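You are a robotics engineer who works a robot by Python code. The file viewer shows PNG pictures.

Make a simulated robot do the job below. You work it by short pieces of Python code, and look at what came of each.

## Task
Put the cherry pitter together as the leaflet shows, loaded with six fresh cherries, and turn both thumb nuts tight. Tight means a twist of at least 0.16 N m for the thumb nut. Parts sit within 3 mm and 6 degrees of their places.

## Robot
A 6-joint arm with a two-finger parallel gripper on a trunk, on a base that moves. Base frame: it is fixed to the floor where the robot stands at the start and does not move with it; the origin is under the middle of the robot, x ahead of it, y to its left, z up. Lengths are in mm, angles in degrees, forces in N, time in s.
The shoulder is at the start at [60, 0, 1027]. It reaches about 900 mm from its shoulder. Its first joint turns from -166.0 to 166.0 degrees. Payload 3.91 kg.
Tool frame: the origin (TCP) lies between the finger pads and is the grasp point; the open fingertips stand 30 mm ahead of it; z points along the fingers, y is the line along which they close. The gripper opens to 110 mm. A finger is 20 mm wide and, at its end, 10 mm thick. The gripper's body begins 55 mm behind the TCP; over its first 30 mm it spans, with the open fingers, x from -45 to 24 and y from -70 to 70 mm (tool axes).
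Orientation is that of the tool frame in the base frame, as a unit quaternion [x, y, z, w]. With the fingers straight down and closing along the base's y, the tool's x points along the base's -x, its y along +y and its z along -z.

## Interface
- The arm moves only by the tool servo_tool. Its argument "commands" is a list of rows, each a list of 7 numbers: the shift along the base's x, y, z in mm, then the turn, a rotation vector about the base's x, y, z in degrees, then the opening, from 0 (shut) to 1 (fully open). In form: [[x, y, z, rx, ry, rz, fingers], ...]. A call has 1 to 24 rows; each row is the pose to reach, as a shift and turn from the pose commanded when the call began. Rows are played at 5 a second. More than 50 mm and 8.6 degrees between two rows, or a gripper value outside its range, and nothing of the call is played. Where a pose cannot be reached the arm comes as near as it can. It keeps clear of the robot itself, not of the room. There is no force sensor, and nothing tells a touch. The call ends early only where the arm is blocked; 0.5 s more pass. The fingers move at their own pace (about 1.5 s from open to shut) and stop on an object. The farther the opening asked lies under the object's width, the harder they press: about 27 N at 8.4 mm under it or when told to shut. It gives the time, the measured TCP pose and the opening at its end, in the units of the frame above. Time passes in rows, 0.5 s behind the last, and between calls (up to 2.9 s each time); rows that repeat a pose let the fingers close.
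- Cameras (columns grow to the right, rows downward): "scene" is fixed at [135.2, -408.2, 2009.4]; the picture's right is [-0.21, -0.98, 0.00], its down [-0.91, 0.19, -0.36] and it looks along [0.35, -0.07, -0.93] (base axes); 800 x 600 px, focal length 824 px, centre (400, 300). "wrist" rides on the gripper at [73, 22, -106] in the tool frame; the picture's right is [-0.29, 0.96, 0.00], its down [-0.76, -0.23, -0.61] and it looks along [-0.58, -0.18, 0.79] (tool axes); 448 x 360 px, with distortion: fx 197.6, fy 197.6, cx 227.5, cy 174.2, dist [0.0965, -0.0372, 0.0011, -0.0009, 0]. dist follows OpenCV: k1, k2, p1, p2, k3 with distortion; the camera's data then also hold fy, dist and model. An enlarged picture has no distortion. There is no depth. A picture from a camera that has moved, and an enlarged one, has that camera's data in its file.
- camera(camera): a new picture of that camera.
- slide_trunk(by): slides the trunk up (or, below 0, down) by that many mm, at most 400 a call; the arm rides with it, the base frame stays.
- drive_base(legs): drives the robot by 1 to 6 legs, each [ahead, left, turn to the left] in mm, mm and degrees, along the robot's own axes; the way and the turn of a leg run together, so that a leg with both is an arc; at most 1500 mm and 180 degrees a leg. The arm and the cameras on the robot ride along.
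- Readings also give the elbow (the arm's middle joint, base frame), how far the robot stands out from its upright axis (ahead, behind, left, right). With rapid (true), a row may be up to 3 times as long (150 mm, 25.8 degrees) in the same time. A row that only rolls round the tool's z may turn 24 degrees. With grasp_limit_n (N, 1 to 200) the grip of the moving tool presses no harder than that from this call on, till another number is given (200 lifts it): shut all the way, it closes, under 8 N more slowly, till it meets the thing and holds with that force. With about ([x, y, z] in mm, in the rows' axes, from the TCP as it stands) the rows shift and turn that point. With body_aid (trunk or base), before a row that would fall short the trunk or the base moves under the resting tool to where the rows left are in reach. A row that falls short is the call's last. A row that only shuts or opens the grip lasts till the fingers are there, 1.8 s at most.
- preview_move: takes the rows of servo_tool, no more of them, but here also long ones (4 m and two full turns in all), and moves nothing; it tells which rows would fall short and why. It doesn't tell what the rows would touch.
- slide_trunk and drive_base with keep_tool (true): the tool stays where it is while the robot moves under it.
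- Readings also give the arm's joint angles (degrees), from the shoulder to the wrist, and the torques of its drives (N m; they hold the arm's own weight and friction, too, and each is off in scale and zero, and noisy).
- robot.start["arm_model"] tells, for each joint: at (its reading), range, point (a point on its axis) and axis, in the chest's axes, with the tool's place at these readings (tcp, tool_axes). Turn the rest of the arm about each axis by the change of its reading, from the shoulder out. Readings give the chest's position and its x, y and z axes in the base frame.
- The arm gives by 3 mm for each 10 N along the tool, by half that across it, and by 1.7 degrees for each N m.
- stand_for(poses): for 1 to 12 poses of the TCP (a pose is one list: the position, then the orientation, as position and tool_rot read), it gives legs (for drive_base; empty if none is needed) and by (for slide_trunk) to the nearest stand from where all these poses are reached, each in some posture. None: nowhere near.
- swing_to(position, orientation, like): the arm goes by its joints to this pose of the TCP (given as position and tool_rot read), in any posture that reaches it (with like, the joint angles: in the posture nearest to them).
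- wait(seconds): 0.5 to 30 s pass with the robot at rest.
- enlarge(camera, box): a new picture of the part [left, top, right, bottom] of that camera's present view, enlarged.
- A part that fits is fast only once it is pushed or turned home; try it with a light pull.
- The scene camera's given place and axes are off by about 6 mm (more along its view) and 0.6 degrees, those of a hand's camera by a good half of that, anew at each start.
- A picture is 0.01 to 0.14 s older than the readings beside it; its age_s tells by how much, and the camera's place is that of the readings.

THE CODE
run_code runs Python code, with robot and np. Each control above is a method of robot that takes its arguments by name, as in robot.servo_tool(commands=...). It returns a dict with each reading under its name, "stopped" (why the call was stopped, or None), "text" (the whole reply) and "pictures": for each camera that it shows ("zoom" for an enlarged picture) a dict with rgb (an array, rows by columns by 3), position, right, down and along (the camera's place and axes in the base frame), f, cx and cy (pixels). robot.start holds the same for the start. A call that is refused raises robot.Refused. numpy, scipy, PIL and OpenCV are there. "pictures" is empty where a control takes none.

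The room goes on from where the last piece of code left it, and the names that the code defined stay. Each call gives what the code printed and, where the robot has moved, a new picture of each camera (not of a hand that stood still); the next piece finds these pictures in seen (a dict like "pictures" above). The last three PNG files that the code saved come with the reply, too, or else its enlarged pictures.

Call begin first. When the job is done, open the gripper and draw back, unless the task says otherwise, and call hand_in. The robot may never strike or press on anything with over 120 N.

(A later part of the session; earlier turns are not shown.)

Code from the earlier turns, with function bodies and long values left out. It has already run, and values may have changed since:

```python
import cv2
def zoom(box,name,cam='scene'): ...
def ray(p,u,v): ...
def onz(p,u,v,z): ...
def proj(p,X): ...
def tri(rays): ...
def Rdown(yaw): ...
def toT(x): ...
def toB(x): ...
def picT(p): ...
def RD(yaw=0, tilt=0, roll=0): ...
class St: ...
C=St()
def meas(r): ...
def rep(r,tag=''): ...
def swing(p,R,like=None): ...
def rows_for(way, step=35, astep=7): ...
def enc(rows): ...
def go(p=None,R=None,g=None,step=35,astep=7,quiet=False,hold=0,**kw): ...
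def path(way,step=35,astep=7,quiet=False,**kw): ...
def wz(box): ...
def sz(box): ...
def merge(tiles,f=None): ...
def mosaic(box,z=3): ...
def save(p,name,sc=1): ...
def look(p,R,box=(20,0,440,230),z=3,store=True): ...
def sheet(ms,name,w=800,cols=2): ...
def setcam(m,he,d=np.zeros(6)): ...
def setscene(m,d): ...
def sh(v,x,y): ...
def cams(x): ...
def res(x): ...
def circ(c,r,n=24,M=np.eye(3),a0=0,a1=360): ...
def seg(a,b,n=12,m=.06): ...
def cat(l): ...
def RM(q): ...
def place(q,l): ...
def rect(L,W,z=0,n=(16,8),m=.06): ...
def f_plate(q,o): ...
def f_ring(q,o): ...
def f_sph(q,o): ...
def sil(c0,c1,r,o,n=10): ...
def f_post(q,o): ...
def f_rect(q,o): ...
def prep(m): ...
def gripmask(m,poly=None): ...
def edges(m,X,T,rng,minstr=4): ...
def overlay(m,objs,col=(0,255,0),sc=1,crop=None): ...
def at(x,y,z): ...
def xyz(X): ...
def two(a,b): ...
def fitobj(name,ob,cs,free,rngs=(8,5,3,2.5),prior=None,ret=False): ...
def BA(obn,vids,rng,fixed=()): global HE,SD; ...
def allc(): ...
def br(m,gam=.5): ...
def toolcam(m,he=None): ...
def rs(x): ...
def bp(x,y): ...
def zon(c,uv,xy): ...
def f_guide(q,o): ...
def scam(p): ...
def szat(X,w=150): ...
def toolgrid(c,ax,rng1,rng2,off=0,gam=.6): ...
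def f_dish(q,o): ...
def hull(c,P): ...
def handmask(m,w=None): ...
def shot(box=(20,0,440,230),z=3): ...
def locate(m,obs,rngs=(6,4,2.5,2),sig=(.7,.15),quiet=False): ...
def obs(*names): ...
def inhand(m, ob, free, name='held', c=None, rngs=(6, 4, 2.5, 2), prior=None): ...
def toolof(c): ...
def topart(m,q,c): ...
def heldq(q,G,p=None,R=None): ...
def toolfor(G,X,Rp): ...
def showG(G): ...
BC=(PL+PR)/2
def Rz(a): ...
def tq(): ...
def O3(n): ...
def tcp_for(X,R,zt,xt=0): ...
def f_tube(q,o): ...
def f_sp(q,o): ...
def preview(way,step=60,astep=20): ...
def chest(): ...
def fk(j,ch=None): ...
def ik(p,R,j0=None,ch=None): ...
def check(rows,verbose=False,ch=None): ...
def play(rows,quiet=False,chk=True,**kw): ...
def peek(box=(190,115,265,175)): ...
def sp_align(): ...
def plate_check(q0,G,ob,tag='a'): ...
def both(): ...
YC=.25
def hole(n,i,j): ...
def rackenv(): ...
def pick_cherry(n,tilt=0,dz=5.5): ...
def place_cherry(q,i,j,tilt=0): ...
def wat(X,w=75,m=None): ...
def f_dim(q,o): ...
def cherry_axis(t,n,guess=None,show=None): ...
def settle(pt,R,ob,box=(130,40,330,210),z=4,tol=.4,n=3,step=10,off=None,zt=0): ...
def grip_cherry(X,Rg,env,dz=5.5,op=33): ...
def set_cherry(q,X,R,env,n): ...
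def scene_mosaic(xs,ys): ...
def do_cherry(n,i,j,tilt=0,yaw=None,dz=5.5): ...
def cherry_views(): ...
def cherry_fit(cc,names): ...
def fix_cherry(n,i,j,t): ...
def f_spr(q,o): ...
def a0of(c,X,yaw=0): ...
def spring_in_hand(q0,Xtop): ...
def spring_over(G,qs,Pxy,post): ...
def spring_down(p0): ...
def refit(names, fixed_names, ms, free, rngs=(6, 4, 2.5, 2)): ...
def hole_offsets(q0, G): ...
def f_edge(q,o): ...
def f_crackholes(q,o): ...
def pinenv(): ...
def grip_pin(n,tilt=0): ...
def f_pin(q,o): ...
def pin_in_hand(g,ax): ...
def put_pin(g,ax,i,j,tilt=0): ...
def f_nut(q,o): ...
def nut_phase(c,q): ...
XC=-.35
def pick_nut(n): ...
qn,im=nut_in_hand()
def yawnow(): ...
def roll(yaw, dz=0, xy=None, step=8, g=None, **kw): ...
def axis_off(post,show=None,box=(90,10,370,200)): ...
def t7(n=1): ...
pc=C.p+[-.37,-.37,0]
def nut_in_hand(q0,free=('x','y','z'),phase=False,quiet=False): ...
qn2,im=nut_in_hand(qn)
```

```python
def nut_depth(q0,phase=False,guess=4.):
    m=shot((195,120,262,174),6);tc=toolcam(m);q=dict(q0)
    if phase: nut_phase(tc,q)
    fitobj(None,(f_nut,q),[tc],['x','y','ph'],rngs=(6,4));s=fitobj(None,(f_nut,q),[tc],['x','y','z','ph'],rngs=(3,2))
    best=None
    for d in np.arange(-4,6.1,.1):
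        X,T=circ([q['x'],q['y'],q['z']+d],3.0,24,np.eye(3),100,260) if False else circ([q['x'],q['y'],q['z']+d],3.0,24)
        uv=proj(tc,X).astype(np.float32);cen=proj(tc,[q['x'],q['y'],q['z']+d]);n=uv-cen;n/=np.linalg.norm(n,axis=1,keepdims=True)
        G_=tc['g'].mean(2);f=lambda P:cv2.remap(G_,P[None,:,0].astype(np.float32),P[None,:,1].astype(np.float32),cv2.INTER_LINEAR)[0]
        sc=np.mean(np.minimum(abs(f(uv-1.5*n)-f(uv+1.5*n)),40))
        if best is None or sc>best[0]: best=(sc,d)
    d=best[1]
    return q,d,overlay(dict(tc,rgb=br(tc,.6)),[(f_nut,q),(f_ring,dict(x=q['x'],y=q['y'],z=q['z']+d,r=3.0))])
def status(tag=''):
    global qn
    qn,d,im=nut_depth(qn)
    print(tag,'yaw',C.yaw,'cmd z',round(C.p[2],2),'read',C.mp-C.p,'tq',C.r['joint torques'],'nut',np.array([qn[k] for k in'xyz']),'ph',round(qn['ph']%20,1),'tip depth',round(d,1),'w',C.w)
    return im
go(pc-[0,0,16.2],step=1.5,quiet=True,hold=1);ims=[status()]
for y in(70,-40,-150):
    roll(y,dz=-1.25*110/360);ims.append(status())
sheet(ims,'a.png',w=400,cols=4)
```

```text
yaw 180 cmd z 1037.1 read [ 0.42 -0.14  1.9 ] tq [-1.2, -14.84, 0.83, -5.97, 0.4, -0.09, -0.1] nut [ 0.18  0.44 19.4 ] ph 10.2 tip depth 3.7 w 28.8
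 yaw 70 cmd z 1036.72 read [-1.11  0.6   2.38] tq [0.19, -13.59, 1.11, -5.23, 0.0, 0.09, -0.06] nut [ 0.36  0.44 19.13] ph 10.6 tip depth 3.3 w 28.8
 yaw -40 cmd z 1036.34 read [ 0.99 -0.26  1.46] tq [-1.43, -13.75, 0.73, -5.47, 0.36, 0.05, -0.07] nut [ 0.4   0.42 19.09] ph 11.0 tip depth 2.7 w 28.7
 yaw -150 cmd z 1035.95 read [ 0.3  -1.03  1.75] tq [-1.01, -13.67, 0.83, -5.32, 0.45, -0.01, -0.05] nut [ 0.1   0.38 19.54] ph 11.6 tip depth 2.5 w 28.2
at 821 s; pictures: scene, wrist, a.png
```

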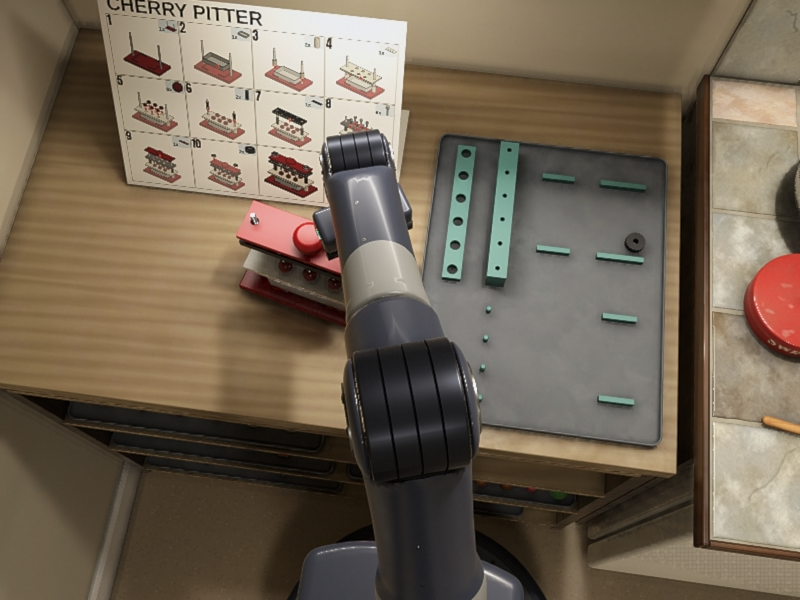

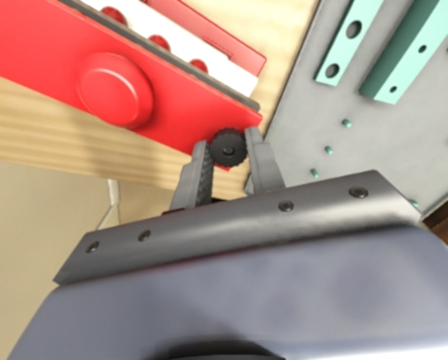

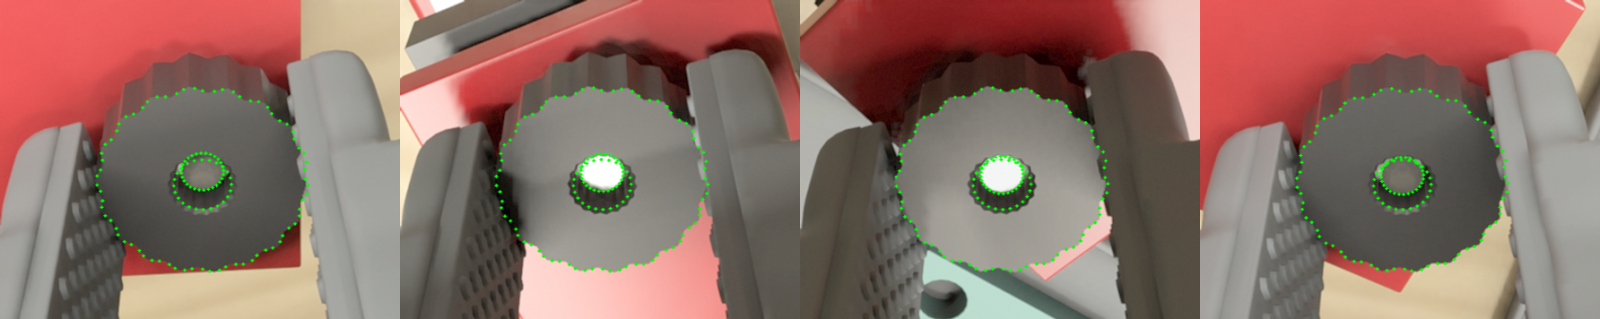

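```python
def regrip(y0,force=15,ztop=None):
    if ztop is not None: go([C.p[0],C.p[1],ztop+19.3],step=2,quiet=True)
    go(g=39/110,hold=2,quiet=True)
    roll(y0,step=23.5)
    global qn
    qn,d,im=nut_depth(dict(qn,x=XC,y=YC,z=19.3),phase=True)
    print('open: nut',np.array([qn[k] for k in'xyz']),'ph',round(qn['ph']%20,1),'tip depth',round(d,1))
    # centre on the nut
    e=C.R.apply([qn['x']-XC+(qn['z']-19.3)*0,qn['y']-YC,0]);e[2]=0
    if np.linalg.norm(e)>.35 and np.linalg.norm(e)<2.5: go(C.p+e*.8,quiet=True,hold=1);print('  shift',e)
    go(g=0,grasp_limit_n=force,hold=2,quiet=True)
    qn,d,im=nut_depth(qn,phase=True);C.depth=d
    return im
def stroke(y1,chunk=55,lim=.07,verbose=True):
    ims=[]
    while C.yaw>y1+1e-6:
        y=max(y1,C.yaw-chunk);roll(y,dz=-1.25*(C.yaw-y)/360)
        T=C.r['joint torques'][6]+.07
        if T>lim:
            T=t7(3).mean()+.07
            if T>lim: ims.append(status('TORQUE %.2f'%T));return True,ims
    ims.append(status('end'));return False,ims
ims=[];ztop=1015+2.5
for k in range(3):
    ims.append(regrip(180,ztop=ztop));hit,i2=stroke(-150);ims+=i2;ztop-=1.15
    if hit: break
sheet(ims,'a.png',w=400,cols=4)
```

```text
open: nut [ 0.71  0.89 18.35] ph 1.7 tip depth 2.6
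  shift [ 1.06 -0.64  0.  ]
end yaw -150 cmd z 1035.65 read [-1.41  0.14  1.05] tq [1.31, -14.47, 0.95, -7.06, -0.27, -0.49, -0.05] nut [-0.14  0.33 19.02] ph 3.2 tip depth 1.5 w 28.6
open: nut [-0.79  0.31 18.83] ph 13.5 tip depth 1.6
  shift [-0.44 -0.06  0.  ]
end yaw -150 cmd z 1034.5 read [-0.52  0.8  -1.6 ] tq [2.01, -18.66, 0.86, -8.17, -0.72, 0.05, -0.04] nut [-0.45  0.35 18.39] ph 14.0 tip depth 0.3 w 28.4
open: nut [-1.51 -0.28 20.27] ph 16.5 tip depth 2.2
  shift [-1.16  0.53  0.  ]
end yaw -150 cmd z 1033.35 read [-1.02  0.19  0.35] tq [-1.07, -16.09, 0.9, -6.68, 0.38, -0.06, -0.04] nut [ 0.28  0.43 18.54] ph 4.5 tip depth -0.8 w 28.7
at 877 s; pictures: scene, wrist, a.png
```

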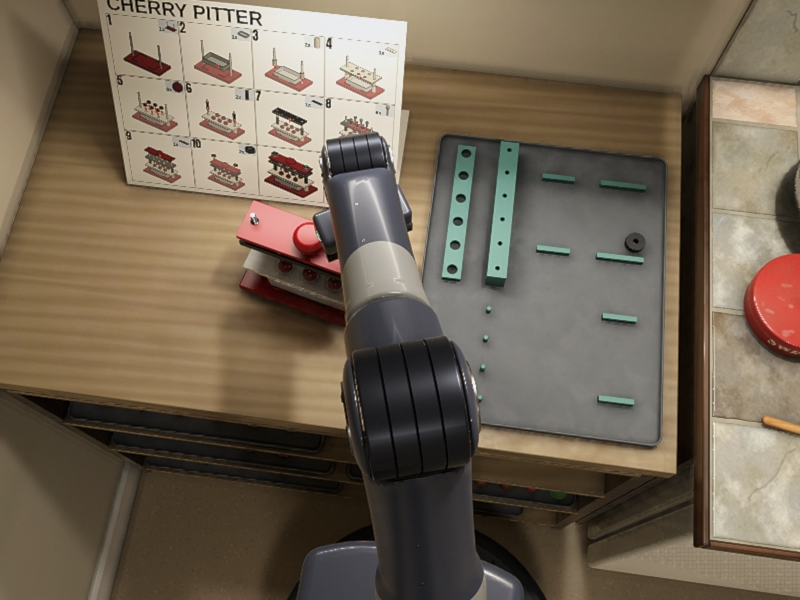

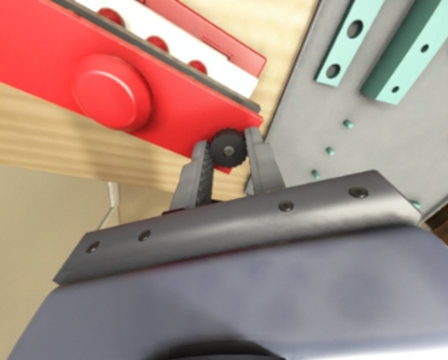

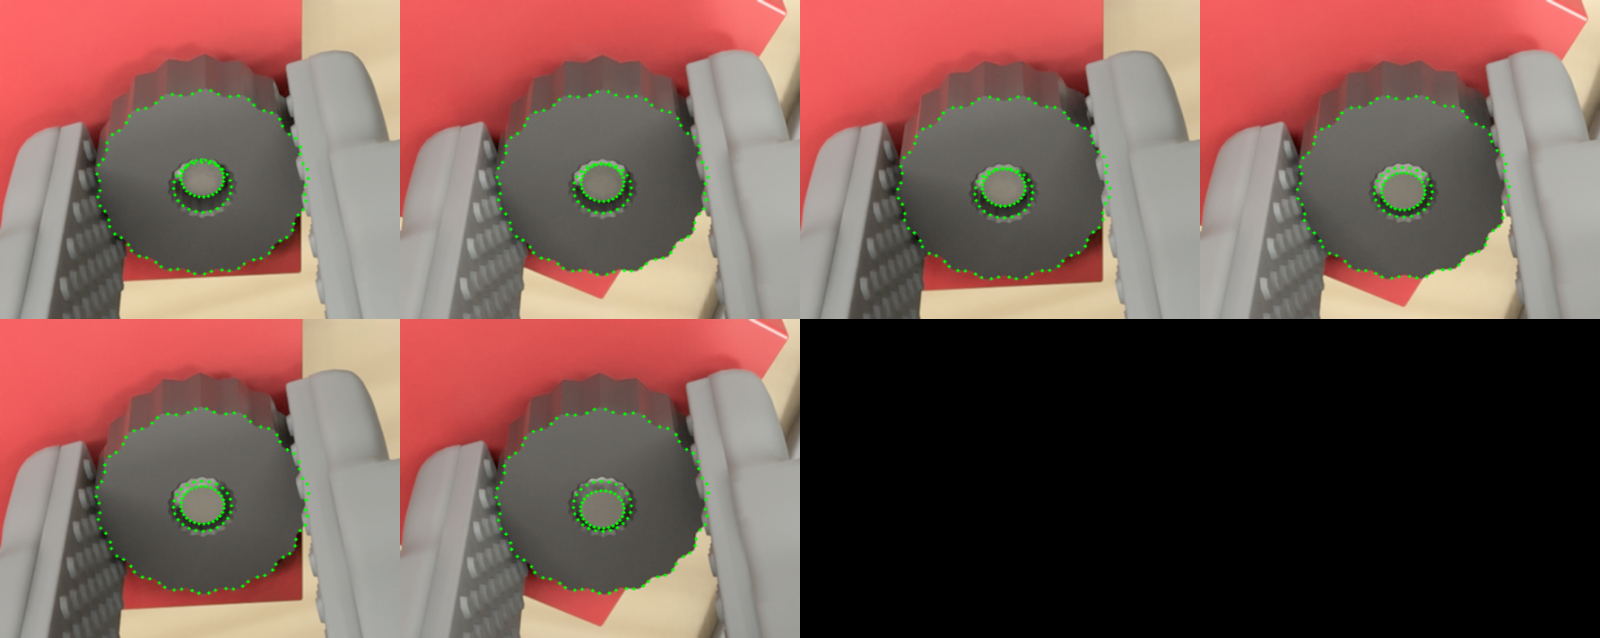

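```python
def regrip(y0,force=15,ztop=None,xy=None):
    global qn
    go(g=39/110,hold=2,quiet=True)
    if ztop is not None: go([*(C.p[:2] if xy is None else xy),ztop+19.3],step=2,quiet=True)
    roll(y0,step=23.5)
    best=None
    for x0 in(-1.2,XC,.6):
        q,d,im=nut_depth(dict(qn,x=x0,y=YC,z=19.3),phase=True) if best is None else nut_depth(dict(qn,x=x0,y=YC,z=19.3),phase=True)
        print('open: nut',np.array([q[k] for k in'xyz']),'ph',round(q['ph']%20,1),'tip depth',round(d,1));best=q
        if abs(q['z']-19.3)<1.2 and abs(d-C.depth_exp)<.6: break
    qn=best
    go(g=0,grasp_limit_n=force,hold=2,quiet=True)
    qn,d,im=nut_depth(qn,phase=True);C.depth=d
    return im
C.depth_exp=-.8
ims=[regrip(180,ztop=1014.2,xy=pc[:2]+[0,.1])];ims.append(status('start'))
while C.yaw>-150:
    y=max(-150,C.yaw-15);roll(y,dz=-1.25*15/360,step=5)
    T=C.r['joint torques'][6]+.07;print(y,round(T,2),end=' | ')
    if T>.08:
        T=t7(3).mean()+.07
        if T>.07: break
ims.append(status('end'));sheet(ims,'a.png',w=400,cols=4)
```

```text
open: nut [-1.02  0.31 20.25] ph 0.5 tip depth 0.3
open: nut [-0.27  0.19 19.61] ph 4.5 tip depth 4.2
open: nut [ 1.34  1.21 18.24] ph 18.5 tip depth -1.9
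start yaw 180 cmd z 1033.5 read [-1.48 -0.27 -0.1 ] tq [-1.22, -15.6, 1.02, -6.88, 0.38, 0.02, -0.05] nut [ 0.48  0.44 18.92] ph 14.5 tip depth -0.7 w 28.3
165 0.05 | 150 0.05 | 135 0.05 | 120 0.01 | 105 0.07 | 90 0.02 | 75 0.16 | end yaw 75 cmd z 1033.14 read [-0.5  -0.67  0.46] tq [-1.03, -14.63, 0.87, -4.79, 0.56, 0.67, 0.03] nut [ 0.54  0.39 18.84] ph 14.6 tip depth -1.4 w 28.6
at 891 s; pictures: scene, wrist, a.png
```

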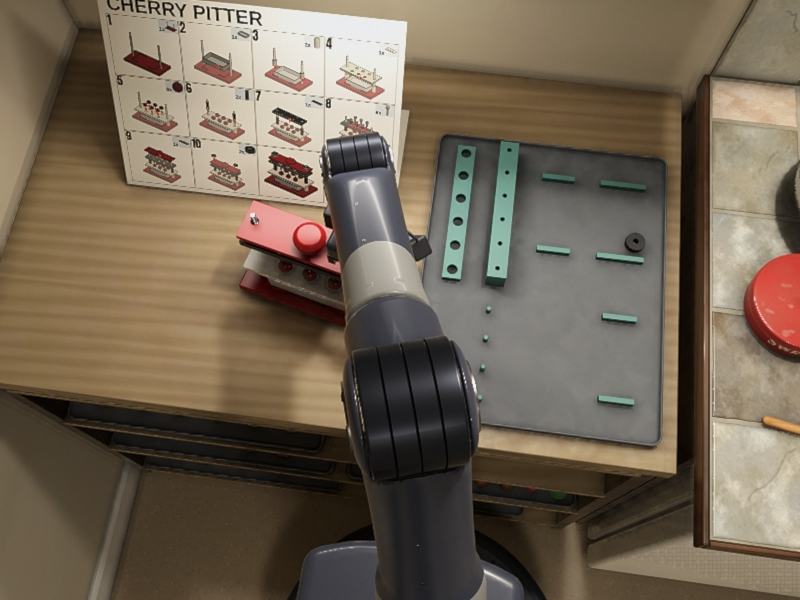

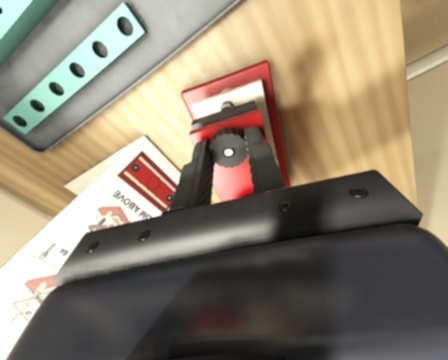

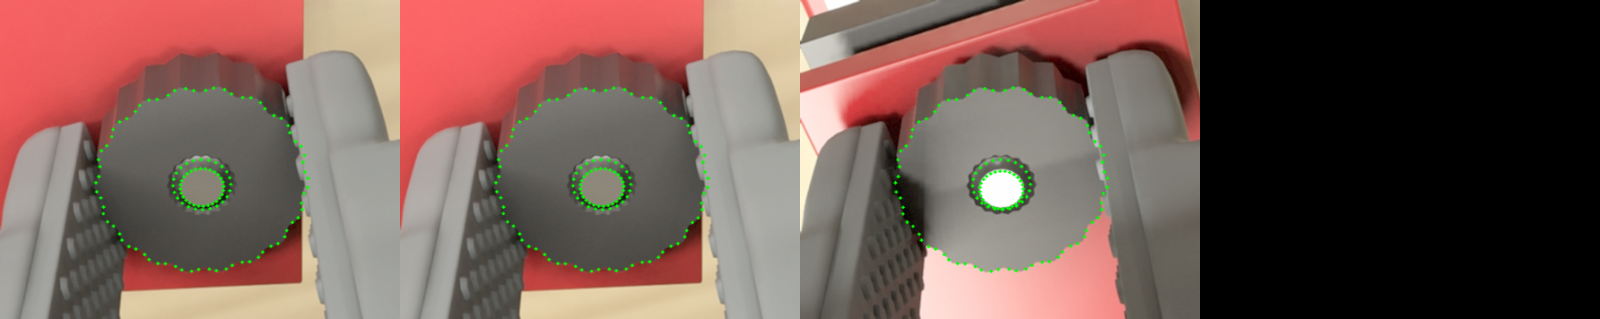

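```python
def tighten(target=.28,step=3,nmax=20):
    global qn
    for k in range(nmax):
        roll(C.yaw-step,step=3)
        v=t7(5)+.065;qn,d,im=nut_depth(qn)
        print('yaw',C.yaw,'T',v,'mean',v.mean().round(3),'ph',round(qn['ph']%20,1),'depth',round(d,1),'rot err',np.degrees((C.mR*C.R.inv()).as_rotvec())[2].round(2),'w',C.w)
        if v.mean()>target: break
    return im
s_before=szat([*BC,950],180)
im=tighten(.27,nmax=8)
s_after=szat([*BC,950],180);sheet([s_before,s_after],'a.png')
```

```text
yaw 72 T [0.17 0.14 0.17 0.15 0.14] mean 0.155 ph 14.6 depth -1.4 rot err 0.28 w 28.6
yaw 69 T [0.12 0.21 0.17 0.21 0.18] mean 0.181 ph 14.7 depth -1.4 rot err 0.36 w 28.6
yaw 66 T [0.18 0.15 0.17 0.24 0.18] mean 0.187 ph 14.8 depth -1.4 rot err 0.23 w 28.6
yaw 63 T [0.28 0.28 0.27 0.18 0.17] mean 0.235 ph 15.0 depth -1.4 rot err 0.1 w 28.6
yaw 60 T [0.3  0.23 0.24 0.29 0.27] mean 0.263 ph 15.2 depth -1.4 rot err 0.67 w 28.6
yaw 57 T [0.32 0.26 0.26 0.27 0.24] mean 0.267 ph 15.3 depth -1.5 rot err 0.27 w 28.6
yaw 54 T [0.33 0.21 0.26 0.15 0.12] mean 0.211 ph 16.0 depth -1.4 rot err 0.11 w 28.2
yaw 51 T [0.3  0.26 0.38 0.3  0.2 ] mean 0.283 ph 18.1 depth -1.4 rot err 0.47 w 28.3
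at 911 s; pictures: scene, wrist, a.png
```

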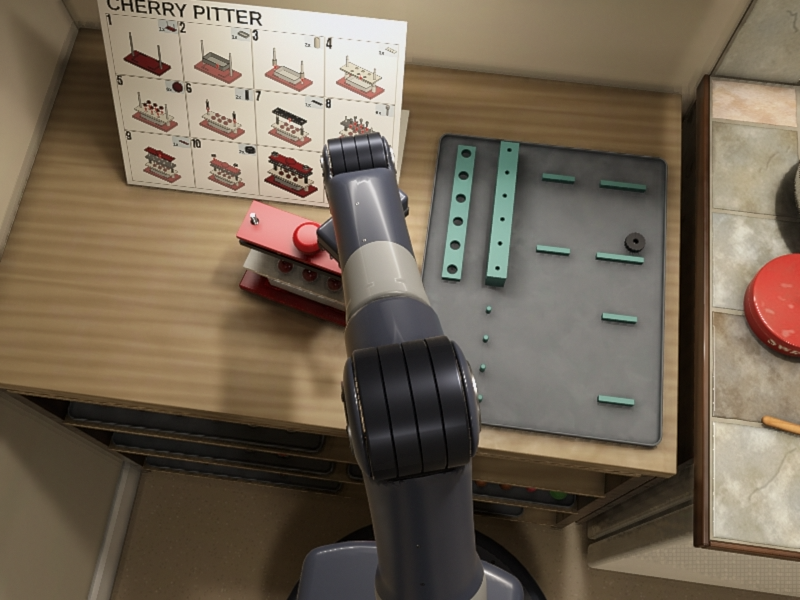

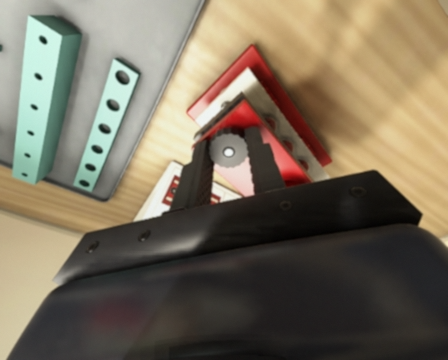

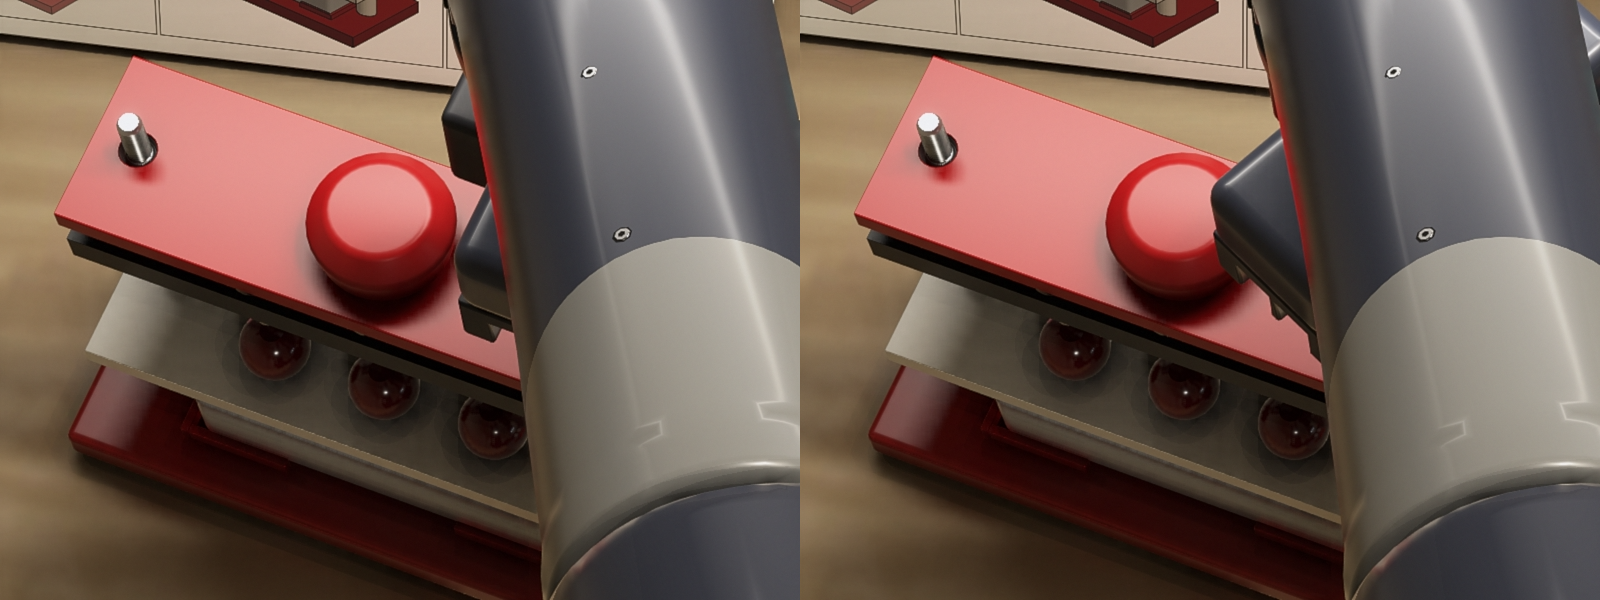

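```python
go(g=42/110,hold=2,quiet=True);print('free',t7(5)+.065)
go([C.p[0],C.p[1],1085],step=10,quiet=True);roll(0,step=20)
ms=[]
for pp,R in(([715,-150,1085],RD(-10,8)),([720,-140,1085],RD(-100))):
    go(pp,R,g=1,quiet=True,hold=1);ms.append(shot())
cc=refit(['red','pL'],['prack','crack'],ms,{'red':['x','y','z','yaw','rx','ry'],'*':['x','y']},rngs=(6,4,3,2))
path([([720,-300,1085],RD(0),42/110),([820,-600,1000],None,None)],quiet=True)
pick_nut('n1')
qn=dict(qn,x=XC,y=YC,z=19.4);qn,im=nut_in_hand(qn,phase=True);save(im,'a.png',1.5)
path([([760,-400,1085],None,None),([*O3('pL')[:2],1085],None,None)],quiet=True);C.yaw=0
go([*O3('pL')[:2],1015+34.3+4],step=6,hold=2)
ims=[];E=[]
for y in(-75,15,105,195):
    roll(y,step=23.5);e=axis_off('pL',ims);E.append(e);print(y,e,'J7',C.r['joint angles'][6],t7(3))
print(np.mean(E,0));sheet(ims,'b.png')
```

```text
free [ 0.01 -0.01 -0.01  0.03 -0.01]
med 0.18
red {'x': 721.91, 'y': -153.4, 'z': 998.59, 'yaw': 76.5, 'rx': 1.72, 'ry': -0.28, 'L': 194.13, 'W': 57.71, 'd': 82.12, 'r': 5.86}
pL {'x': 741.72, 'y': -73.09, 'z': 1014.83, 'r': 2.99, 'R': 3.94, 'rx': 0.0, 'ry': 0.0, 'h0': 3.0, 'h1': 16.0}
locate [-0.1  -0.83 -0.5  -0.    0.03 -0.02] n 87 med 0.1 in 0.94
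settle 0 err [0.44 0.31 0.84] rot [ 0.02  0.   -0.02] reading [-0.3   1.08 -0.21]
settle 1 err [ 0.47 -0.13  0.19] rot [ 0.01 -0.   -0.02] reading [-0.06 -0.21 -0.21]
settle 2 err [ 0.29 -0.37 -0.37] rot [ 0.02  0.01 -0.02] reading [-0.16 -0.24 -0.31]
settle 3 err [ 0.27 -0.33 -0.28] rot [ 0.01  0.02 -0.02] reading [-0.06 -0.21 -0.21]
 t 933.6 cmd [ 838.55 -616.88  897.93] err [ 0.25 -0.51  0.47] rot [ 0.09  0.13 -0.03] w 28.4 
 t 936.1 cmd [ 838.55 -616.88  957.93] err [-0.1  -0.42  0.07] rot [ 0.09  0.13 -0.03] w 28.4 
nut in hand [-0.18  0.41 19.04] ph 3.5 n 57 med 0.07
 t 942.4 cmd [ 741.72  -73.09 1053.3 ] err [-1.15  0.19 -0.8 ] rot [-0.02  0.11 -0.03] w 28.4 
-75 [ 0.61 -0.12  5.54] J7 106.2 [-0.1  -0.14 -0.1 ]
15 [0.62 0.98 5.85] J7 16.3 [-0.02 -0.04 -0.08]
105 [0.06 0.2  5.61] J7 -73.2 [-0.03 -0.05 -0.04]
195 [0.12 0.27 5.37] J7 -163.4 [-0.02  0.   -0.05]
[0.35 0.33 5.59]
at 951 s; pictures: scene, wrist, a.png, b.png
```

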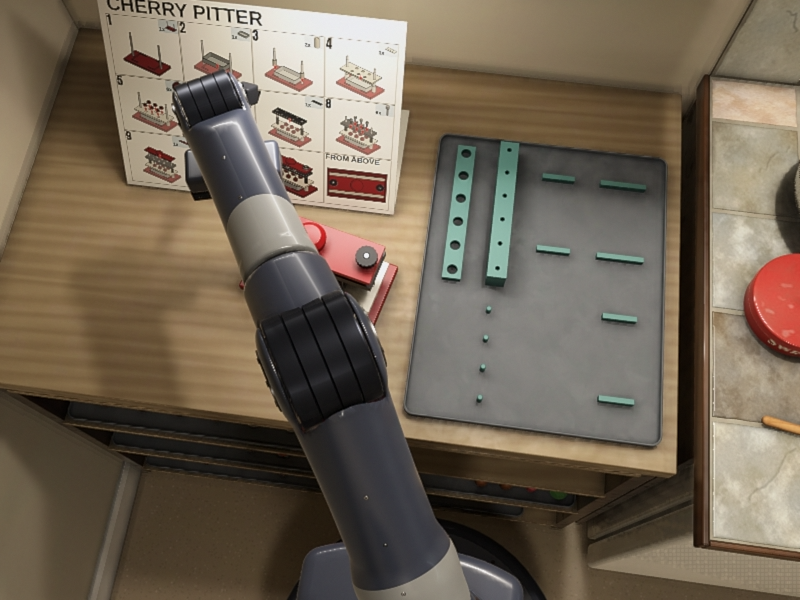

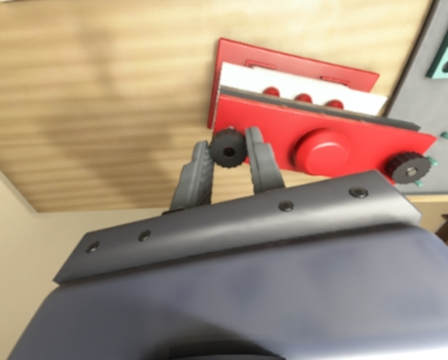

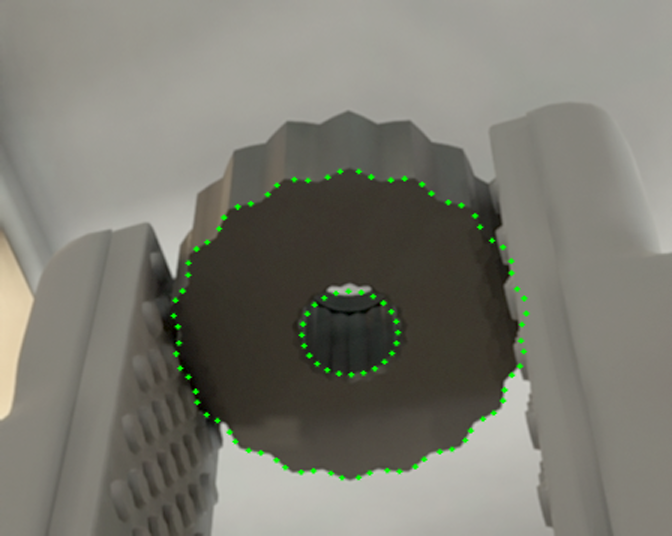

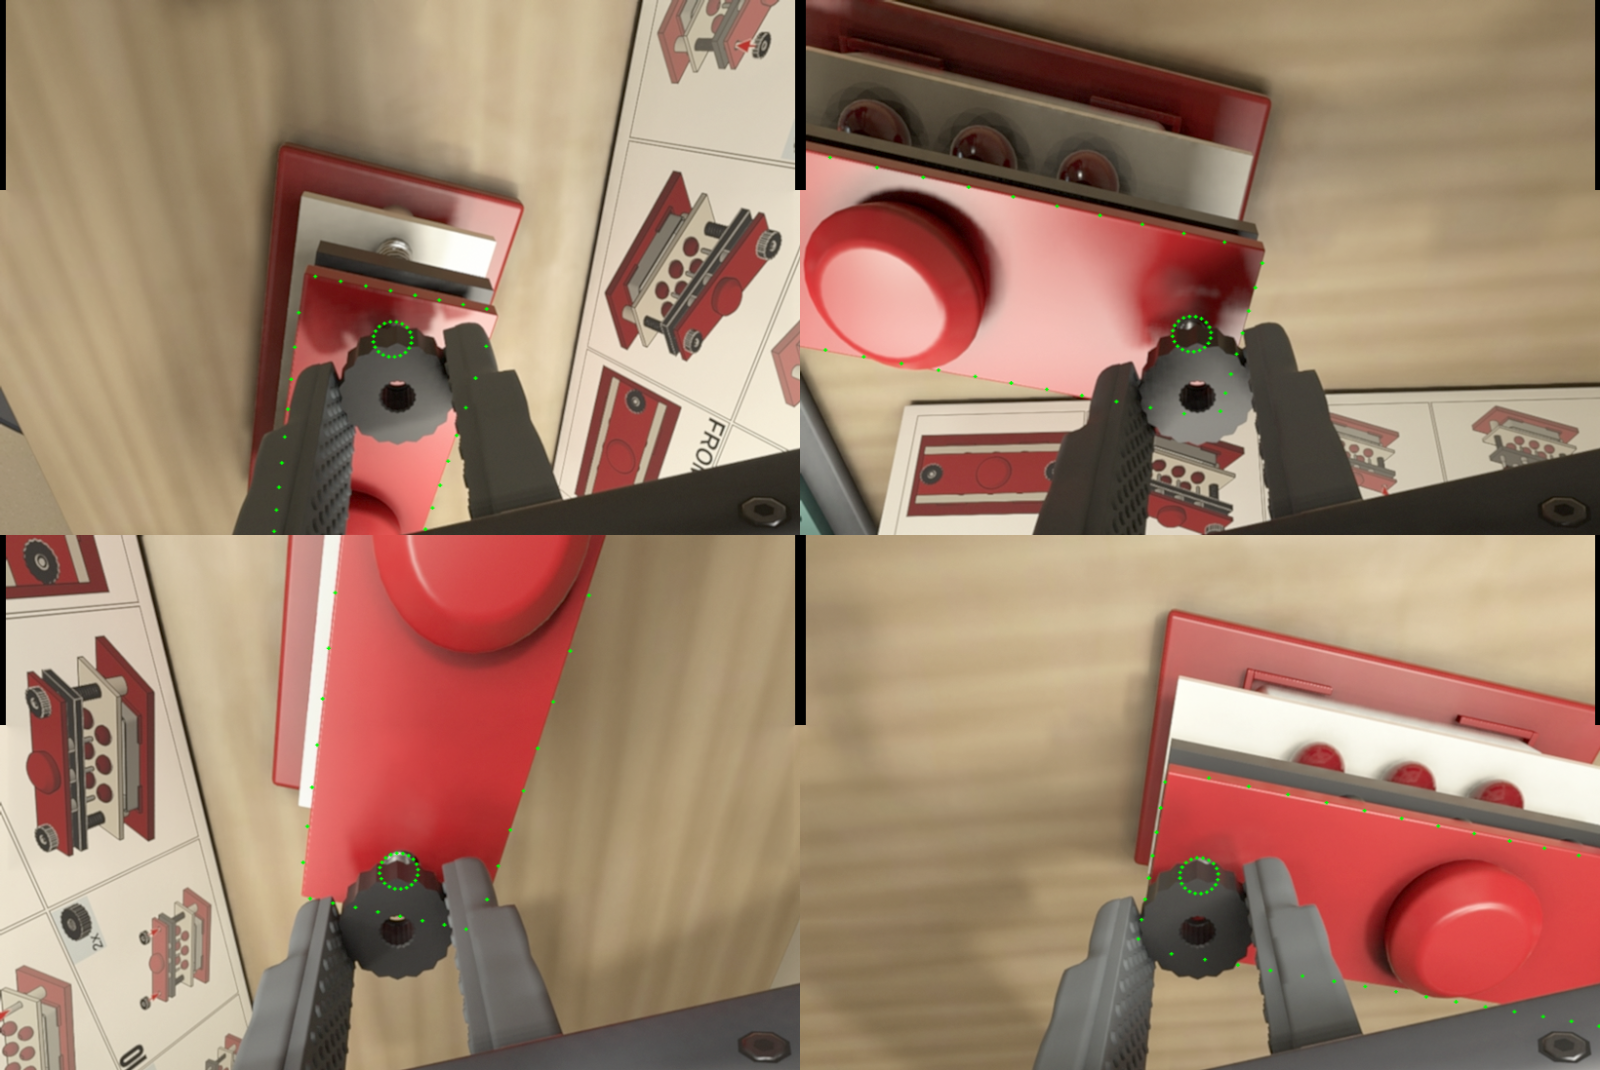

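```python
pc=C.p+[-.35,-.33,0]
go(pc,step=1,quiet=True,hold=1)
print('off',axis_off('pL'),C.mp-C.p,C.r['joint torques'])
z0=C.p[2]
for dz in [3,5,7,9,11]:
    go([pc[0],pc[1],z0-dz],step=1,quiet=True,hold=1)
    print(dz,C.p[2],C.mp-C.p,C.r['joint torques'],C.w)
    if (C.mp-C.p)[2]>1.0: break
im=status('lowered')
save(im,'a.png') if 'save' in globals() else None
```

```text
off [0.27 0.2  5.16] [1.54 0.48 0.1 ] [0.17, -20.02, 1.09, -6.96, 0.0, -0.05, -0.07]
3 1050.3 [-0.28 -0.68  0.5 ] [-0.19, -20.12, 1.08, -6.64, -0.03, -0.1, -0.05] 28.4
5 1048.3 [ 0.8  -1.04 -0.2 ] [0.15, -20.11, 1.12, -6.89, -0.04, -0.07, -0.05] 28.4
7 1046.3 [-1.25 -0.91  0.  ] [0.21, -19.66, 0.76, -7.33, 0.05, 0.03, -0.08] 28.4
9 1044.3 [-0.79 -0.12 -0.9 ] [0.14, -19.96, 0.84, -6.65, -0.02, -0.12, -0.1] 28.4
11 1042.3 [-0.03 -0.49 -0.7 ] [0.15, -20.13, 0.95, -6.89, -0.04, -0.07, -0.06] 28.4
lowered yaw 195 cmd z 1042.3 read [-0.03 -0.49 -0.7 ] tq [0.15, -20.13, 0.95, -6.89, -0.04, -0.07, -0.06] nut [-0.14  0.43 18.95] ph 3.6 tip depth -1.7 w 28.4
at 956 s; pictures: scene, wrist, a.png
```

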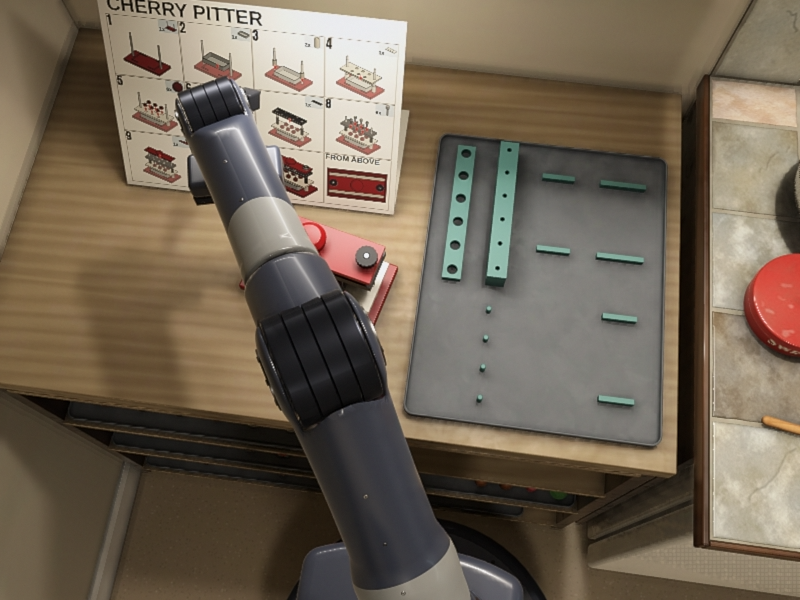

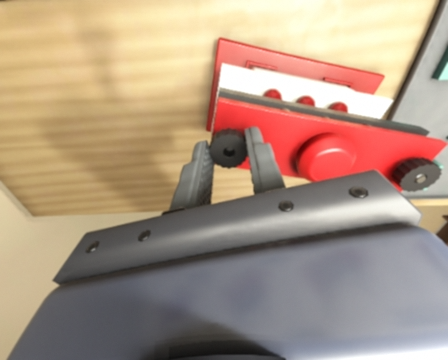

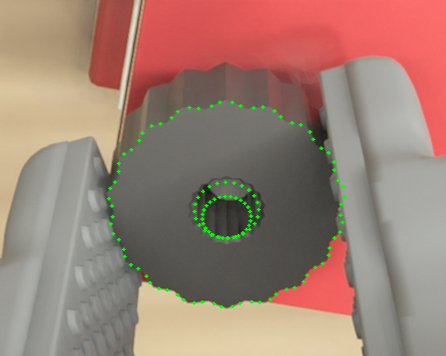

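```python
for z in [1040.8,1039.5,1038.3,1037.2]:
    go([pc[0],pc[1],z],step=1,quiet=True,hold=1)
    v=[]
    for i in range(3):
        r=robot.wait(seconds=.5);meas(r);v.append(np.r_[C.mp-C.p,r['joint torques'][1],r['joint torques'][3]])
    print(z,np.mean(v,0),C.w)
    if np.mean(v,0)[3]>-17.5: break
im=status('lowered');save(im,'a.png')
```

```text
1040.8 [  0.38   0.18   0.   -20.14  -7.03] 28.4
1039.5 [  1.41   1.18   0.3  -20.41  -7.71] 28.4
1038.3 [  1.44   1.08   1.5  -19.03  -6.6 ] 28.4
1037.2 [  1.44   1.08   2.6  -17.96  -6.13] 28.4
lowered yaw 195 cmd z 1037.2 read [1.44 1.08 2.6 ] tq [-1.46, -17.96, 0.73, -6.26, 0.6, -0.37, -0.07] nut [-0.39  0.4  19.39] ph 3.7 tip depth 3.7 w 28.4
at 964 s; pictures: scene, wrist, a.png
```

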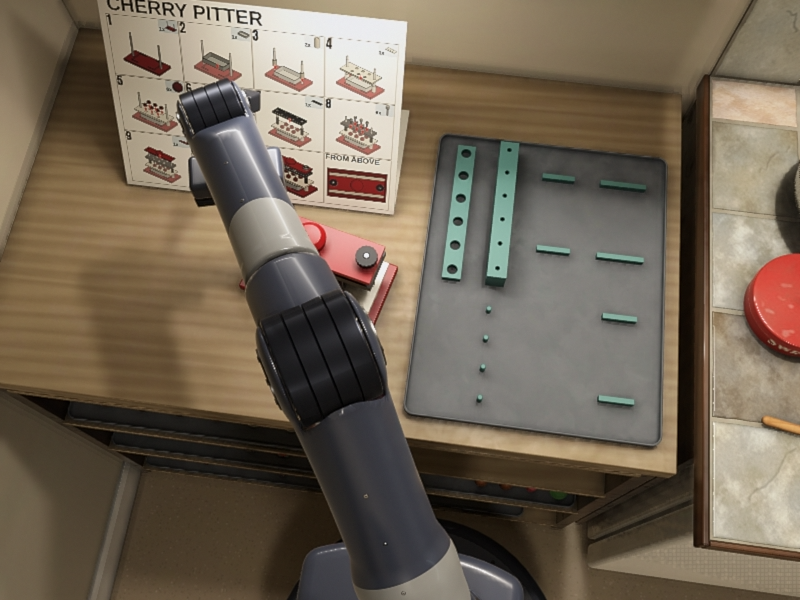

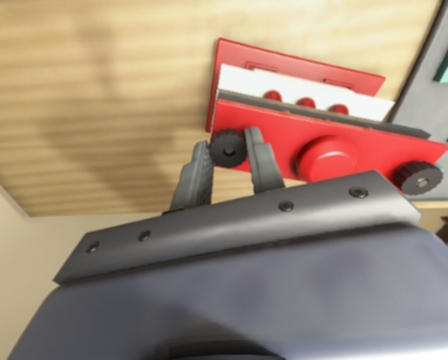

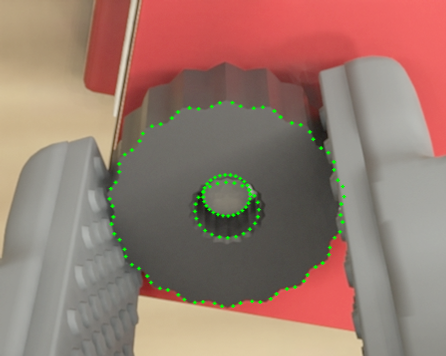

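```python
go([pc[0],pc[1],1037.5],step=1,quiet=True)
hit,ims=stroke(30);ims0=ims
if not hit:
    hit,ims=stroke(-135);ims0+=ims
print(hit,C.r['joint angles'])
save(np.hstack(ims0),'a.png')
```

```text
end yaw 30 cmd z 1036.93 read [ 0.19 -0.2   0.37] tq [-0.67, -18.77, 0.85, -6.03, 0.65, -0.31, -0.03] nut [-0.19  0.38 19.  ] ph 3.7 tip depth 2.8 w 28.4
end yaw -135 cmd z 1036.35 read [ 0.25 -0.07  1.45] tq [-1.71, -18.35, 0.77, -6.24, 0.39, -0.4, -0.02] nut [-0.29  0.42 19.11] ph 4.0 tip depth 2.7 w 28.3
False [-31.9, 50.2, 0.0, 50.2, -0.2, 79.5, 166.5]
at 975 s; pictures: scene, wrist, a.png
```

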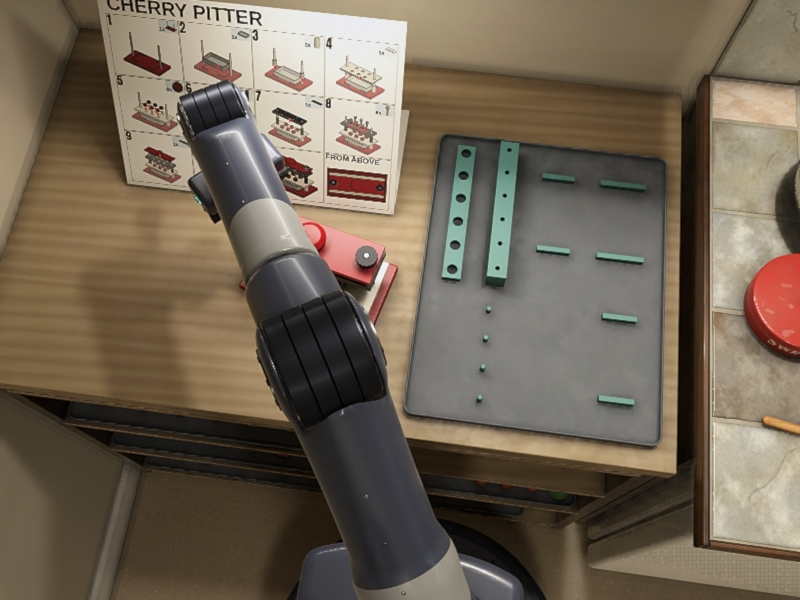

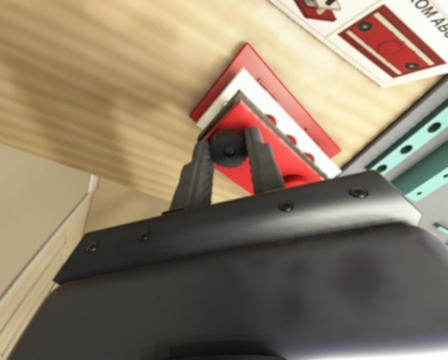

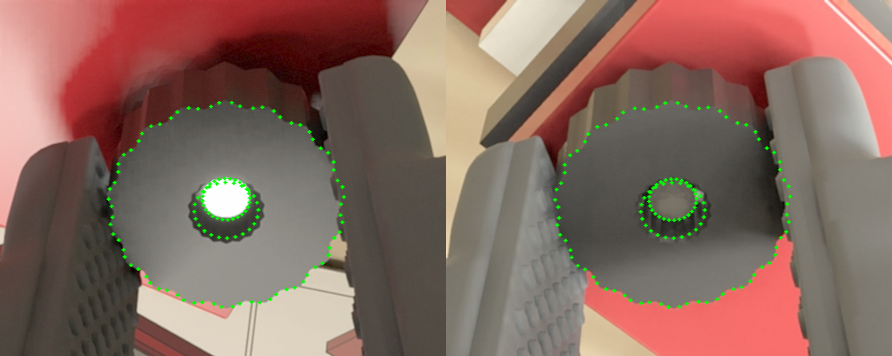

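```python
C.depth_exp=2.6
im=regrip(195,ztop=1015+2.6);print('depth',C.depth,'w',C.w,qn)
hit,ims=stroke(-135);print(hit)
save(np.hstack([im]+ims),'a.png')
```

```text
open: nut [-0.06  0.72 18.51] ph 14.0 tip depth 2.6
depth 2.600000000000006 w 28.6 {'x': np.float64(-0.20016810860230344), 'y': np.float64(0.39792080073991143), 'z': np.float64(18.158505758207284), 'r': 4.0, 'R': 15.0, 'dr': 0.98, 'ph': np.float64(14.136583016719378), 'rx': 180, 'ry': 0, 'yaw': 0}
end yaw -135 cmd z 1035.75 read [ 0.84 -1.46 -0.55] tq [-1.61, -20.2, 0.95, -7.35, 0.47, -0.45, -0.04] nut [-0.31  0.37 18.28] ph 14.5 tip depth 1.6 w 28.4
False
at 992 s; pictures: scene, wrist, a.png
```

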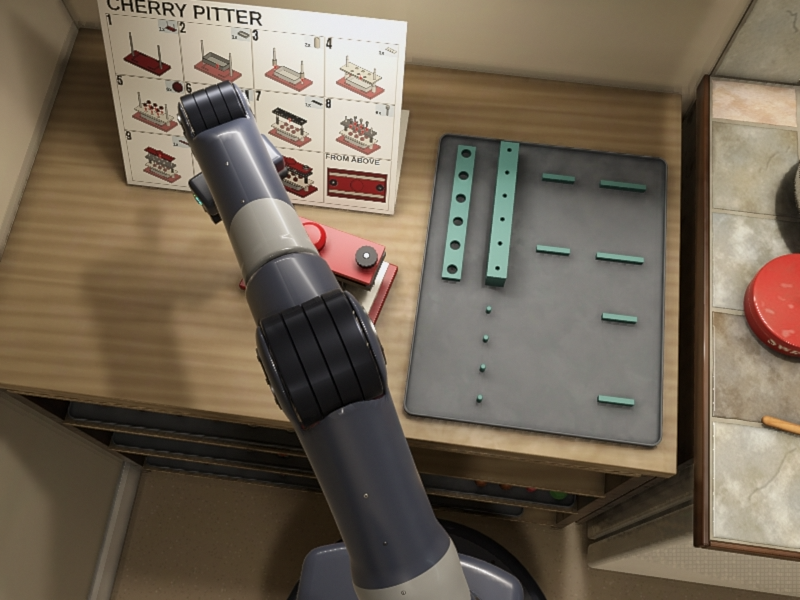

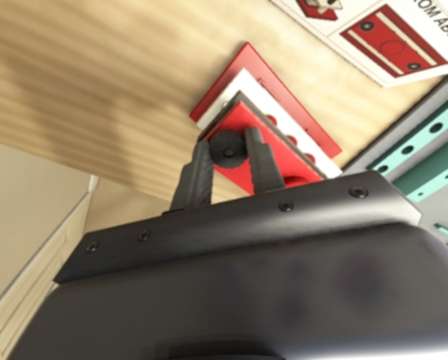

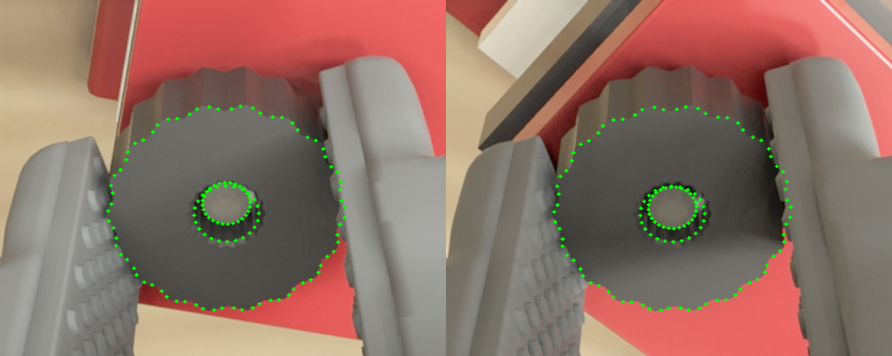

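```python
out=[]
for de in (1.5,0.35):
    C.depth_exp=de
    im=regrip(195,ztop=1015+de+.4);print('depth',C.depth,'w',C.w,'z',round(qn['z'],2))
    hit,ims=stroke(-135);print(hit);out+=[im]+ims
    if hit: break
sheet(out,'a.png',w=446,cols=2)
```

```text
open: nut [-0.7   1.14 19.14] ph 4.6 tip depth 1.4
depth 1.4000000000000048 w 28.5 z 18.72
end yaw -135 cmd z 1035.05 read [-0.34 -0.49 -0.05] tq [-0.1, -20.05, 1.12, -7.25, 0.08, -0.13, -0.03] nut [-0.4   0.37 18.95] ph 4.6 tip depth 0.6 w 28.5
False
open: nut [-0.5   0.82 17.76] ph 15.1 tip depth 0.3
open: nut [-0.22  0.78 17.5 ] ph 16.0 tip depth 0.4
open: nut [-0.08  0.3  19.59] ph 7.9 tip depth -2.1
depth -1.699999999999998 w 28.2 z 22.86
end yaw -135 cmd z 1033.9 read [-0.1   0.02 -1.4 ] tq [-0.03, -20.51, 0.97, -6.91, 0.08, -0.36, -0.04] nut [-2.49 -0.13 22.  ] ph 16.1 tip depth -1.7 w 28.3
False
at 1026 s; pictures: scene, wrist, a.png
```

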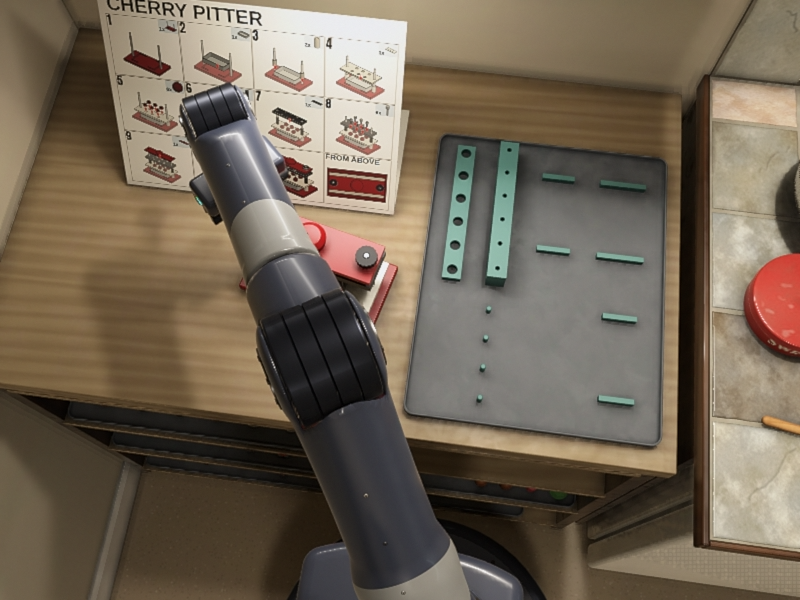

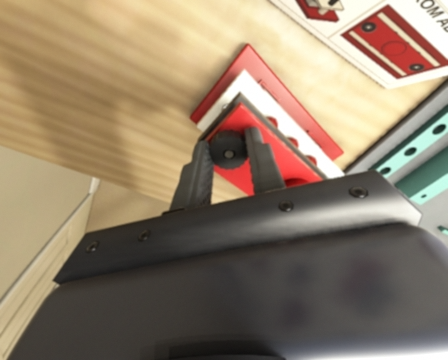

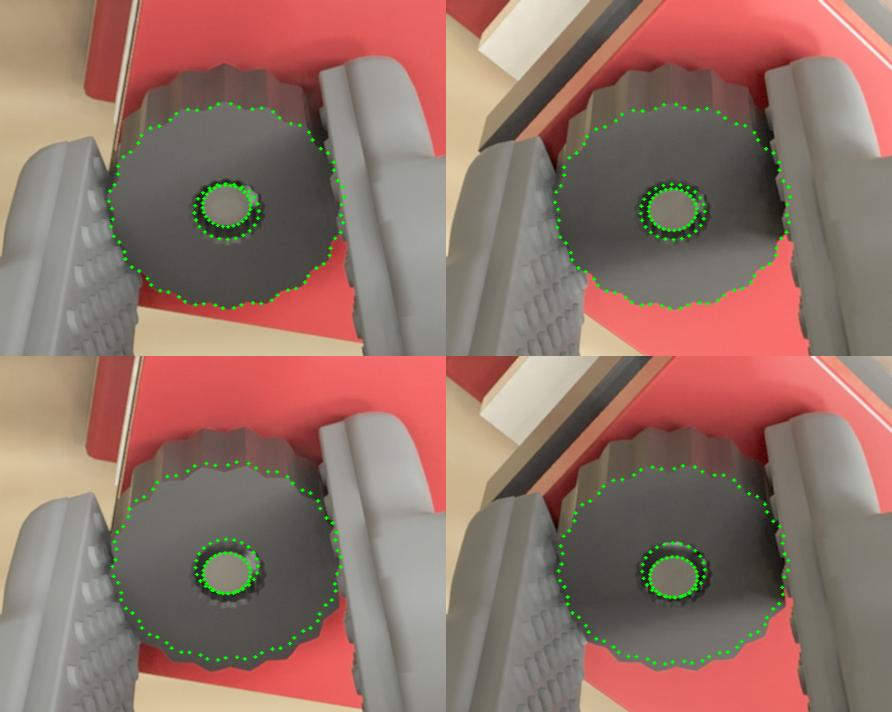

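```python
qn=dict(qn,x=-.3,y=.4,z=18.2)
im0=status('refit')
C.depth_exp=-.75
go(g=39/110,hold=2,quiet=True)
go([*C.p[:2],1033.9],step=2,quiet=True)
roll(195,step=23.5)
go(g=0,grasp_limit_n=15,hold=2,quiet=True)
qn=dict(qn,x=-.3,y=.4,z=18.7)
qn,d,im=nut_depth(qn,phase=True);print(qn,d,C.w,t7(4))
hit,ims=stroke(45,chunk=12,lim=.07);print(hit,C.yaw)
sheet([im0,im]+ims,'a.png',w=446,cols=3)
```

```text
refit yaw -135 cmd z 1033.9 read [-0.1   0.02 -1.4 ] tq [-0.03, -20.51, 0.97, -6.91, 0.08, -0.36, -0.04] nut [-0.49  0.43 17.53] ph 15.0 tip depth -0.6 w 28.3
{'x': np.float64(-0.4785694264932838), 'y': np.float64(0.42182005941376083), 'z': np.float64(18.475144551417507), 'r': 4.0, 'R': 15.0, 'dr': 0.98, 'ph': np.float64(5.072216732092487), 'rx': 180, 'ry': 0, 'yaw': 0} -0.599999999999997 28.3 [-0.07 -0.04 -0.06 -0.08]
TORQUE 0.08 yaw 99 cmd z 1033.57 read [-1.35 -0.63 -1.17] tq [-1.23, -19.86, 1.06, -7.45, 0.44, -0.3, -0.01] nut [-0.28  0.5  18.21] ph 5.0 tip depth -1.0 w 28.3
True 99
at 1042 s; pictures: scene, wrist, a.png
```

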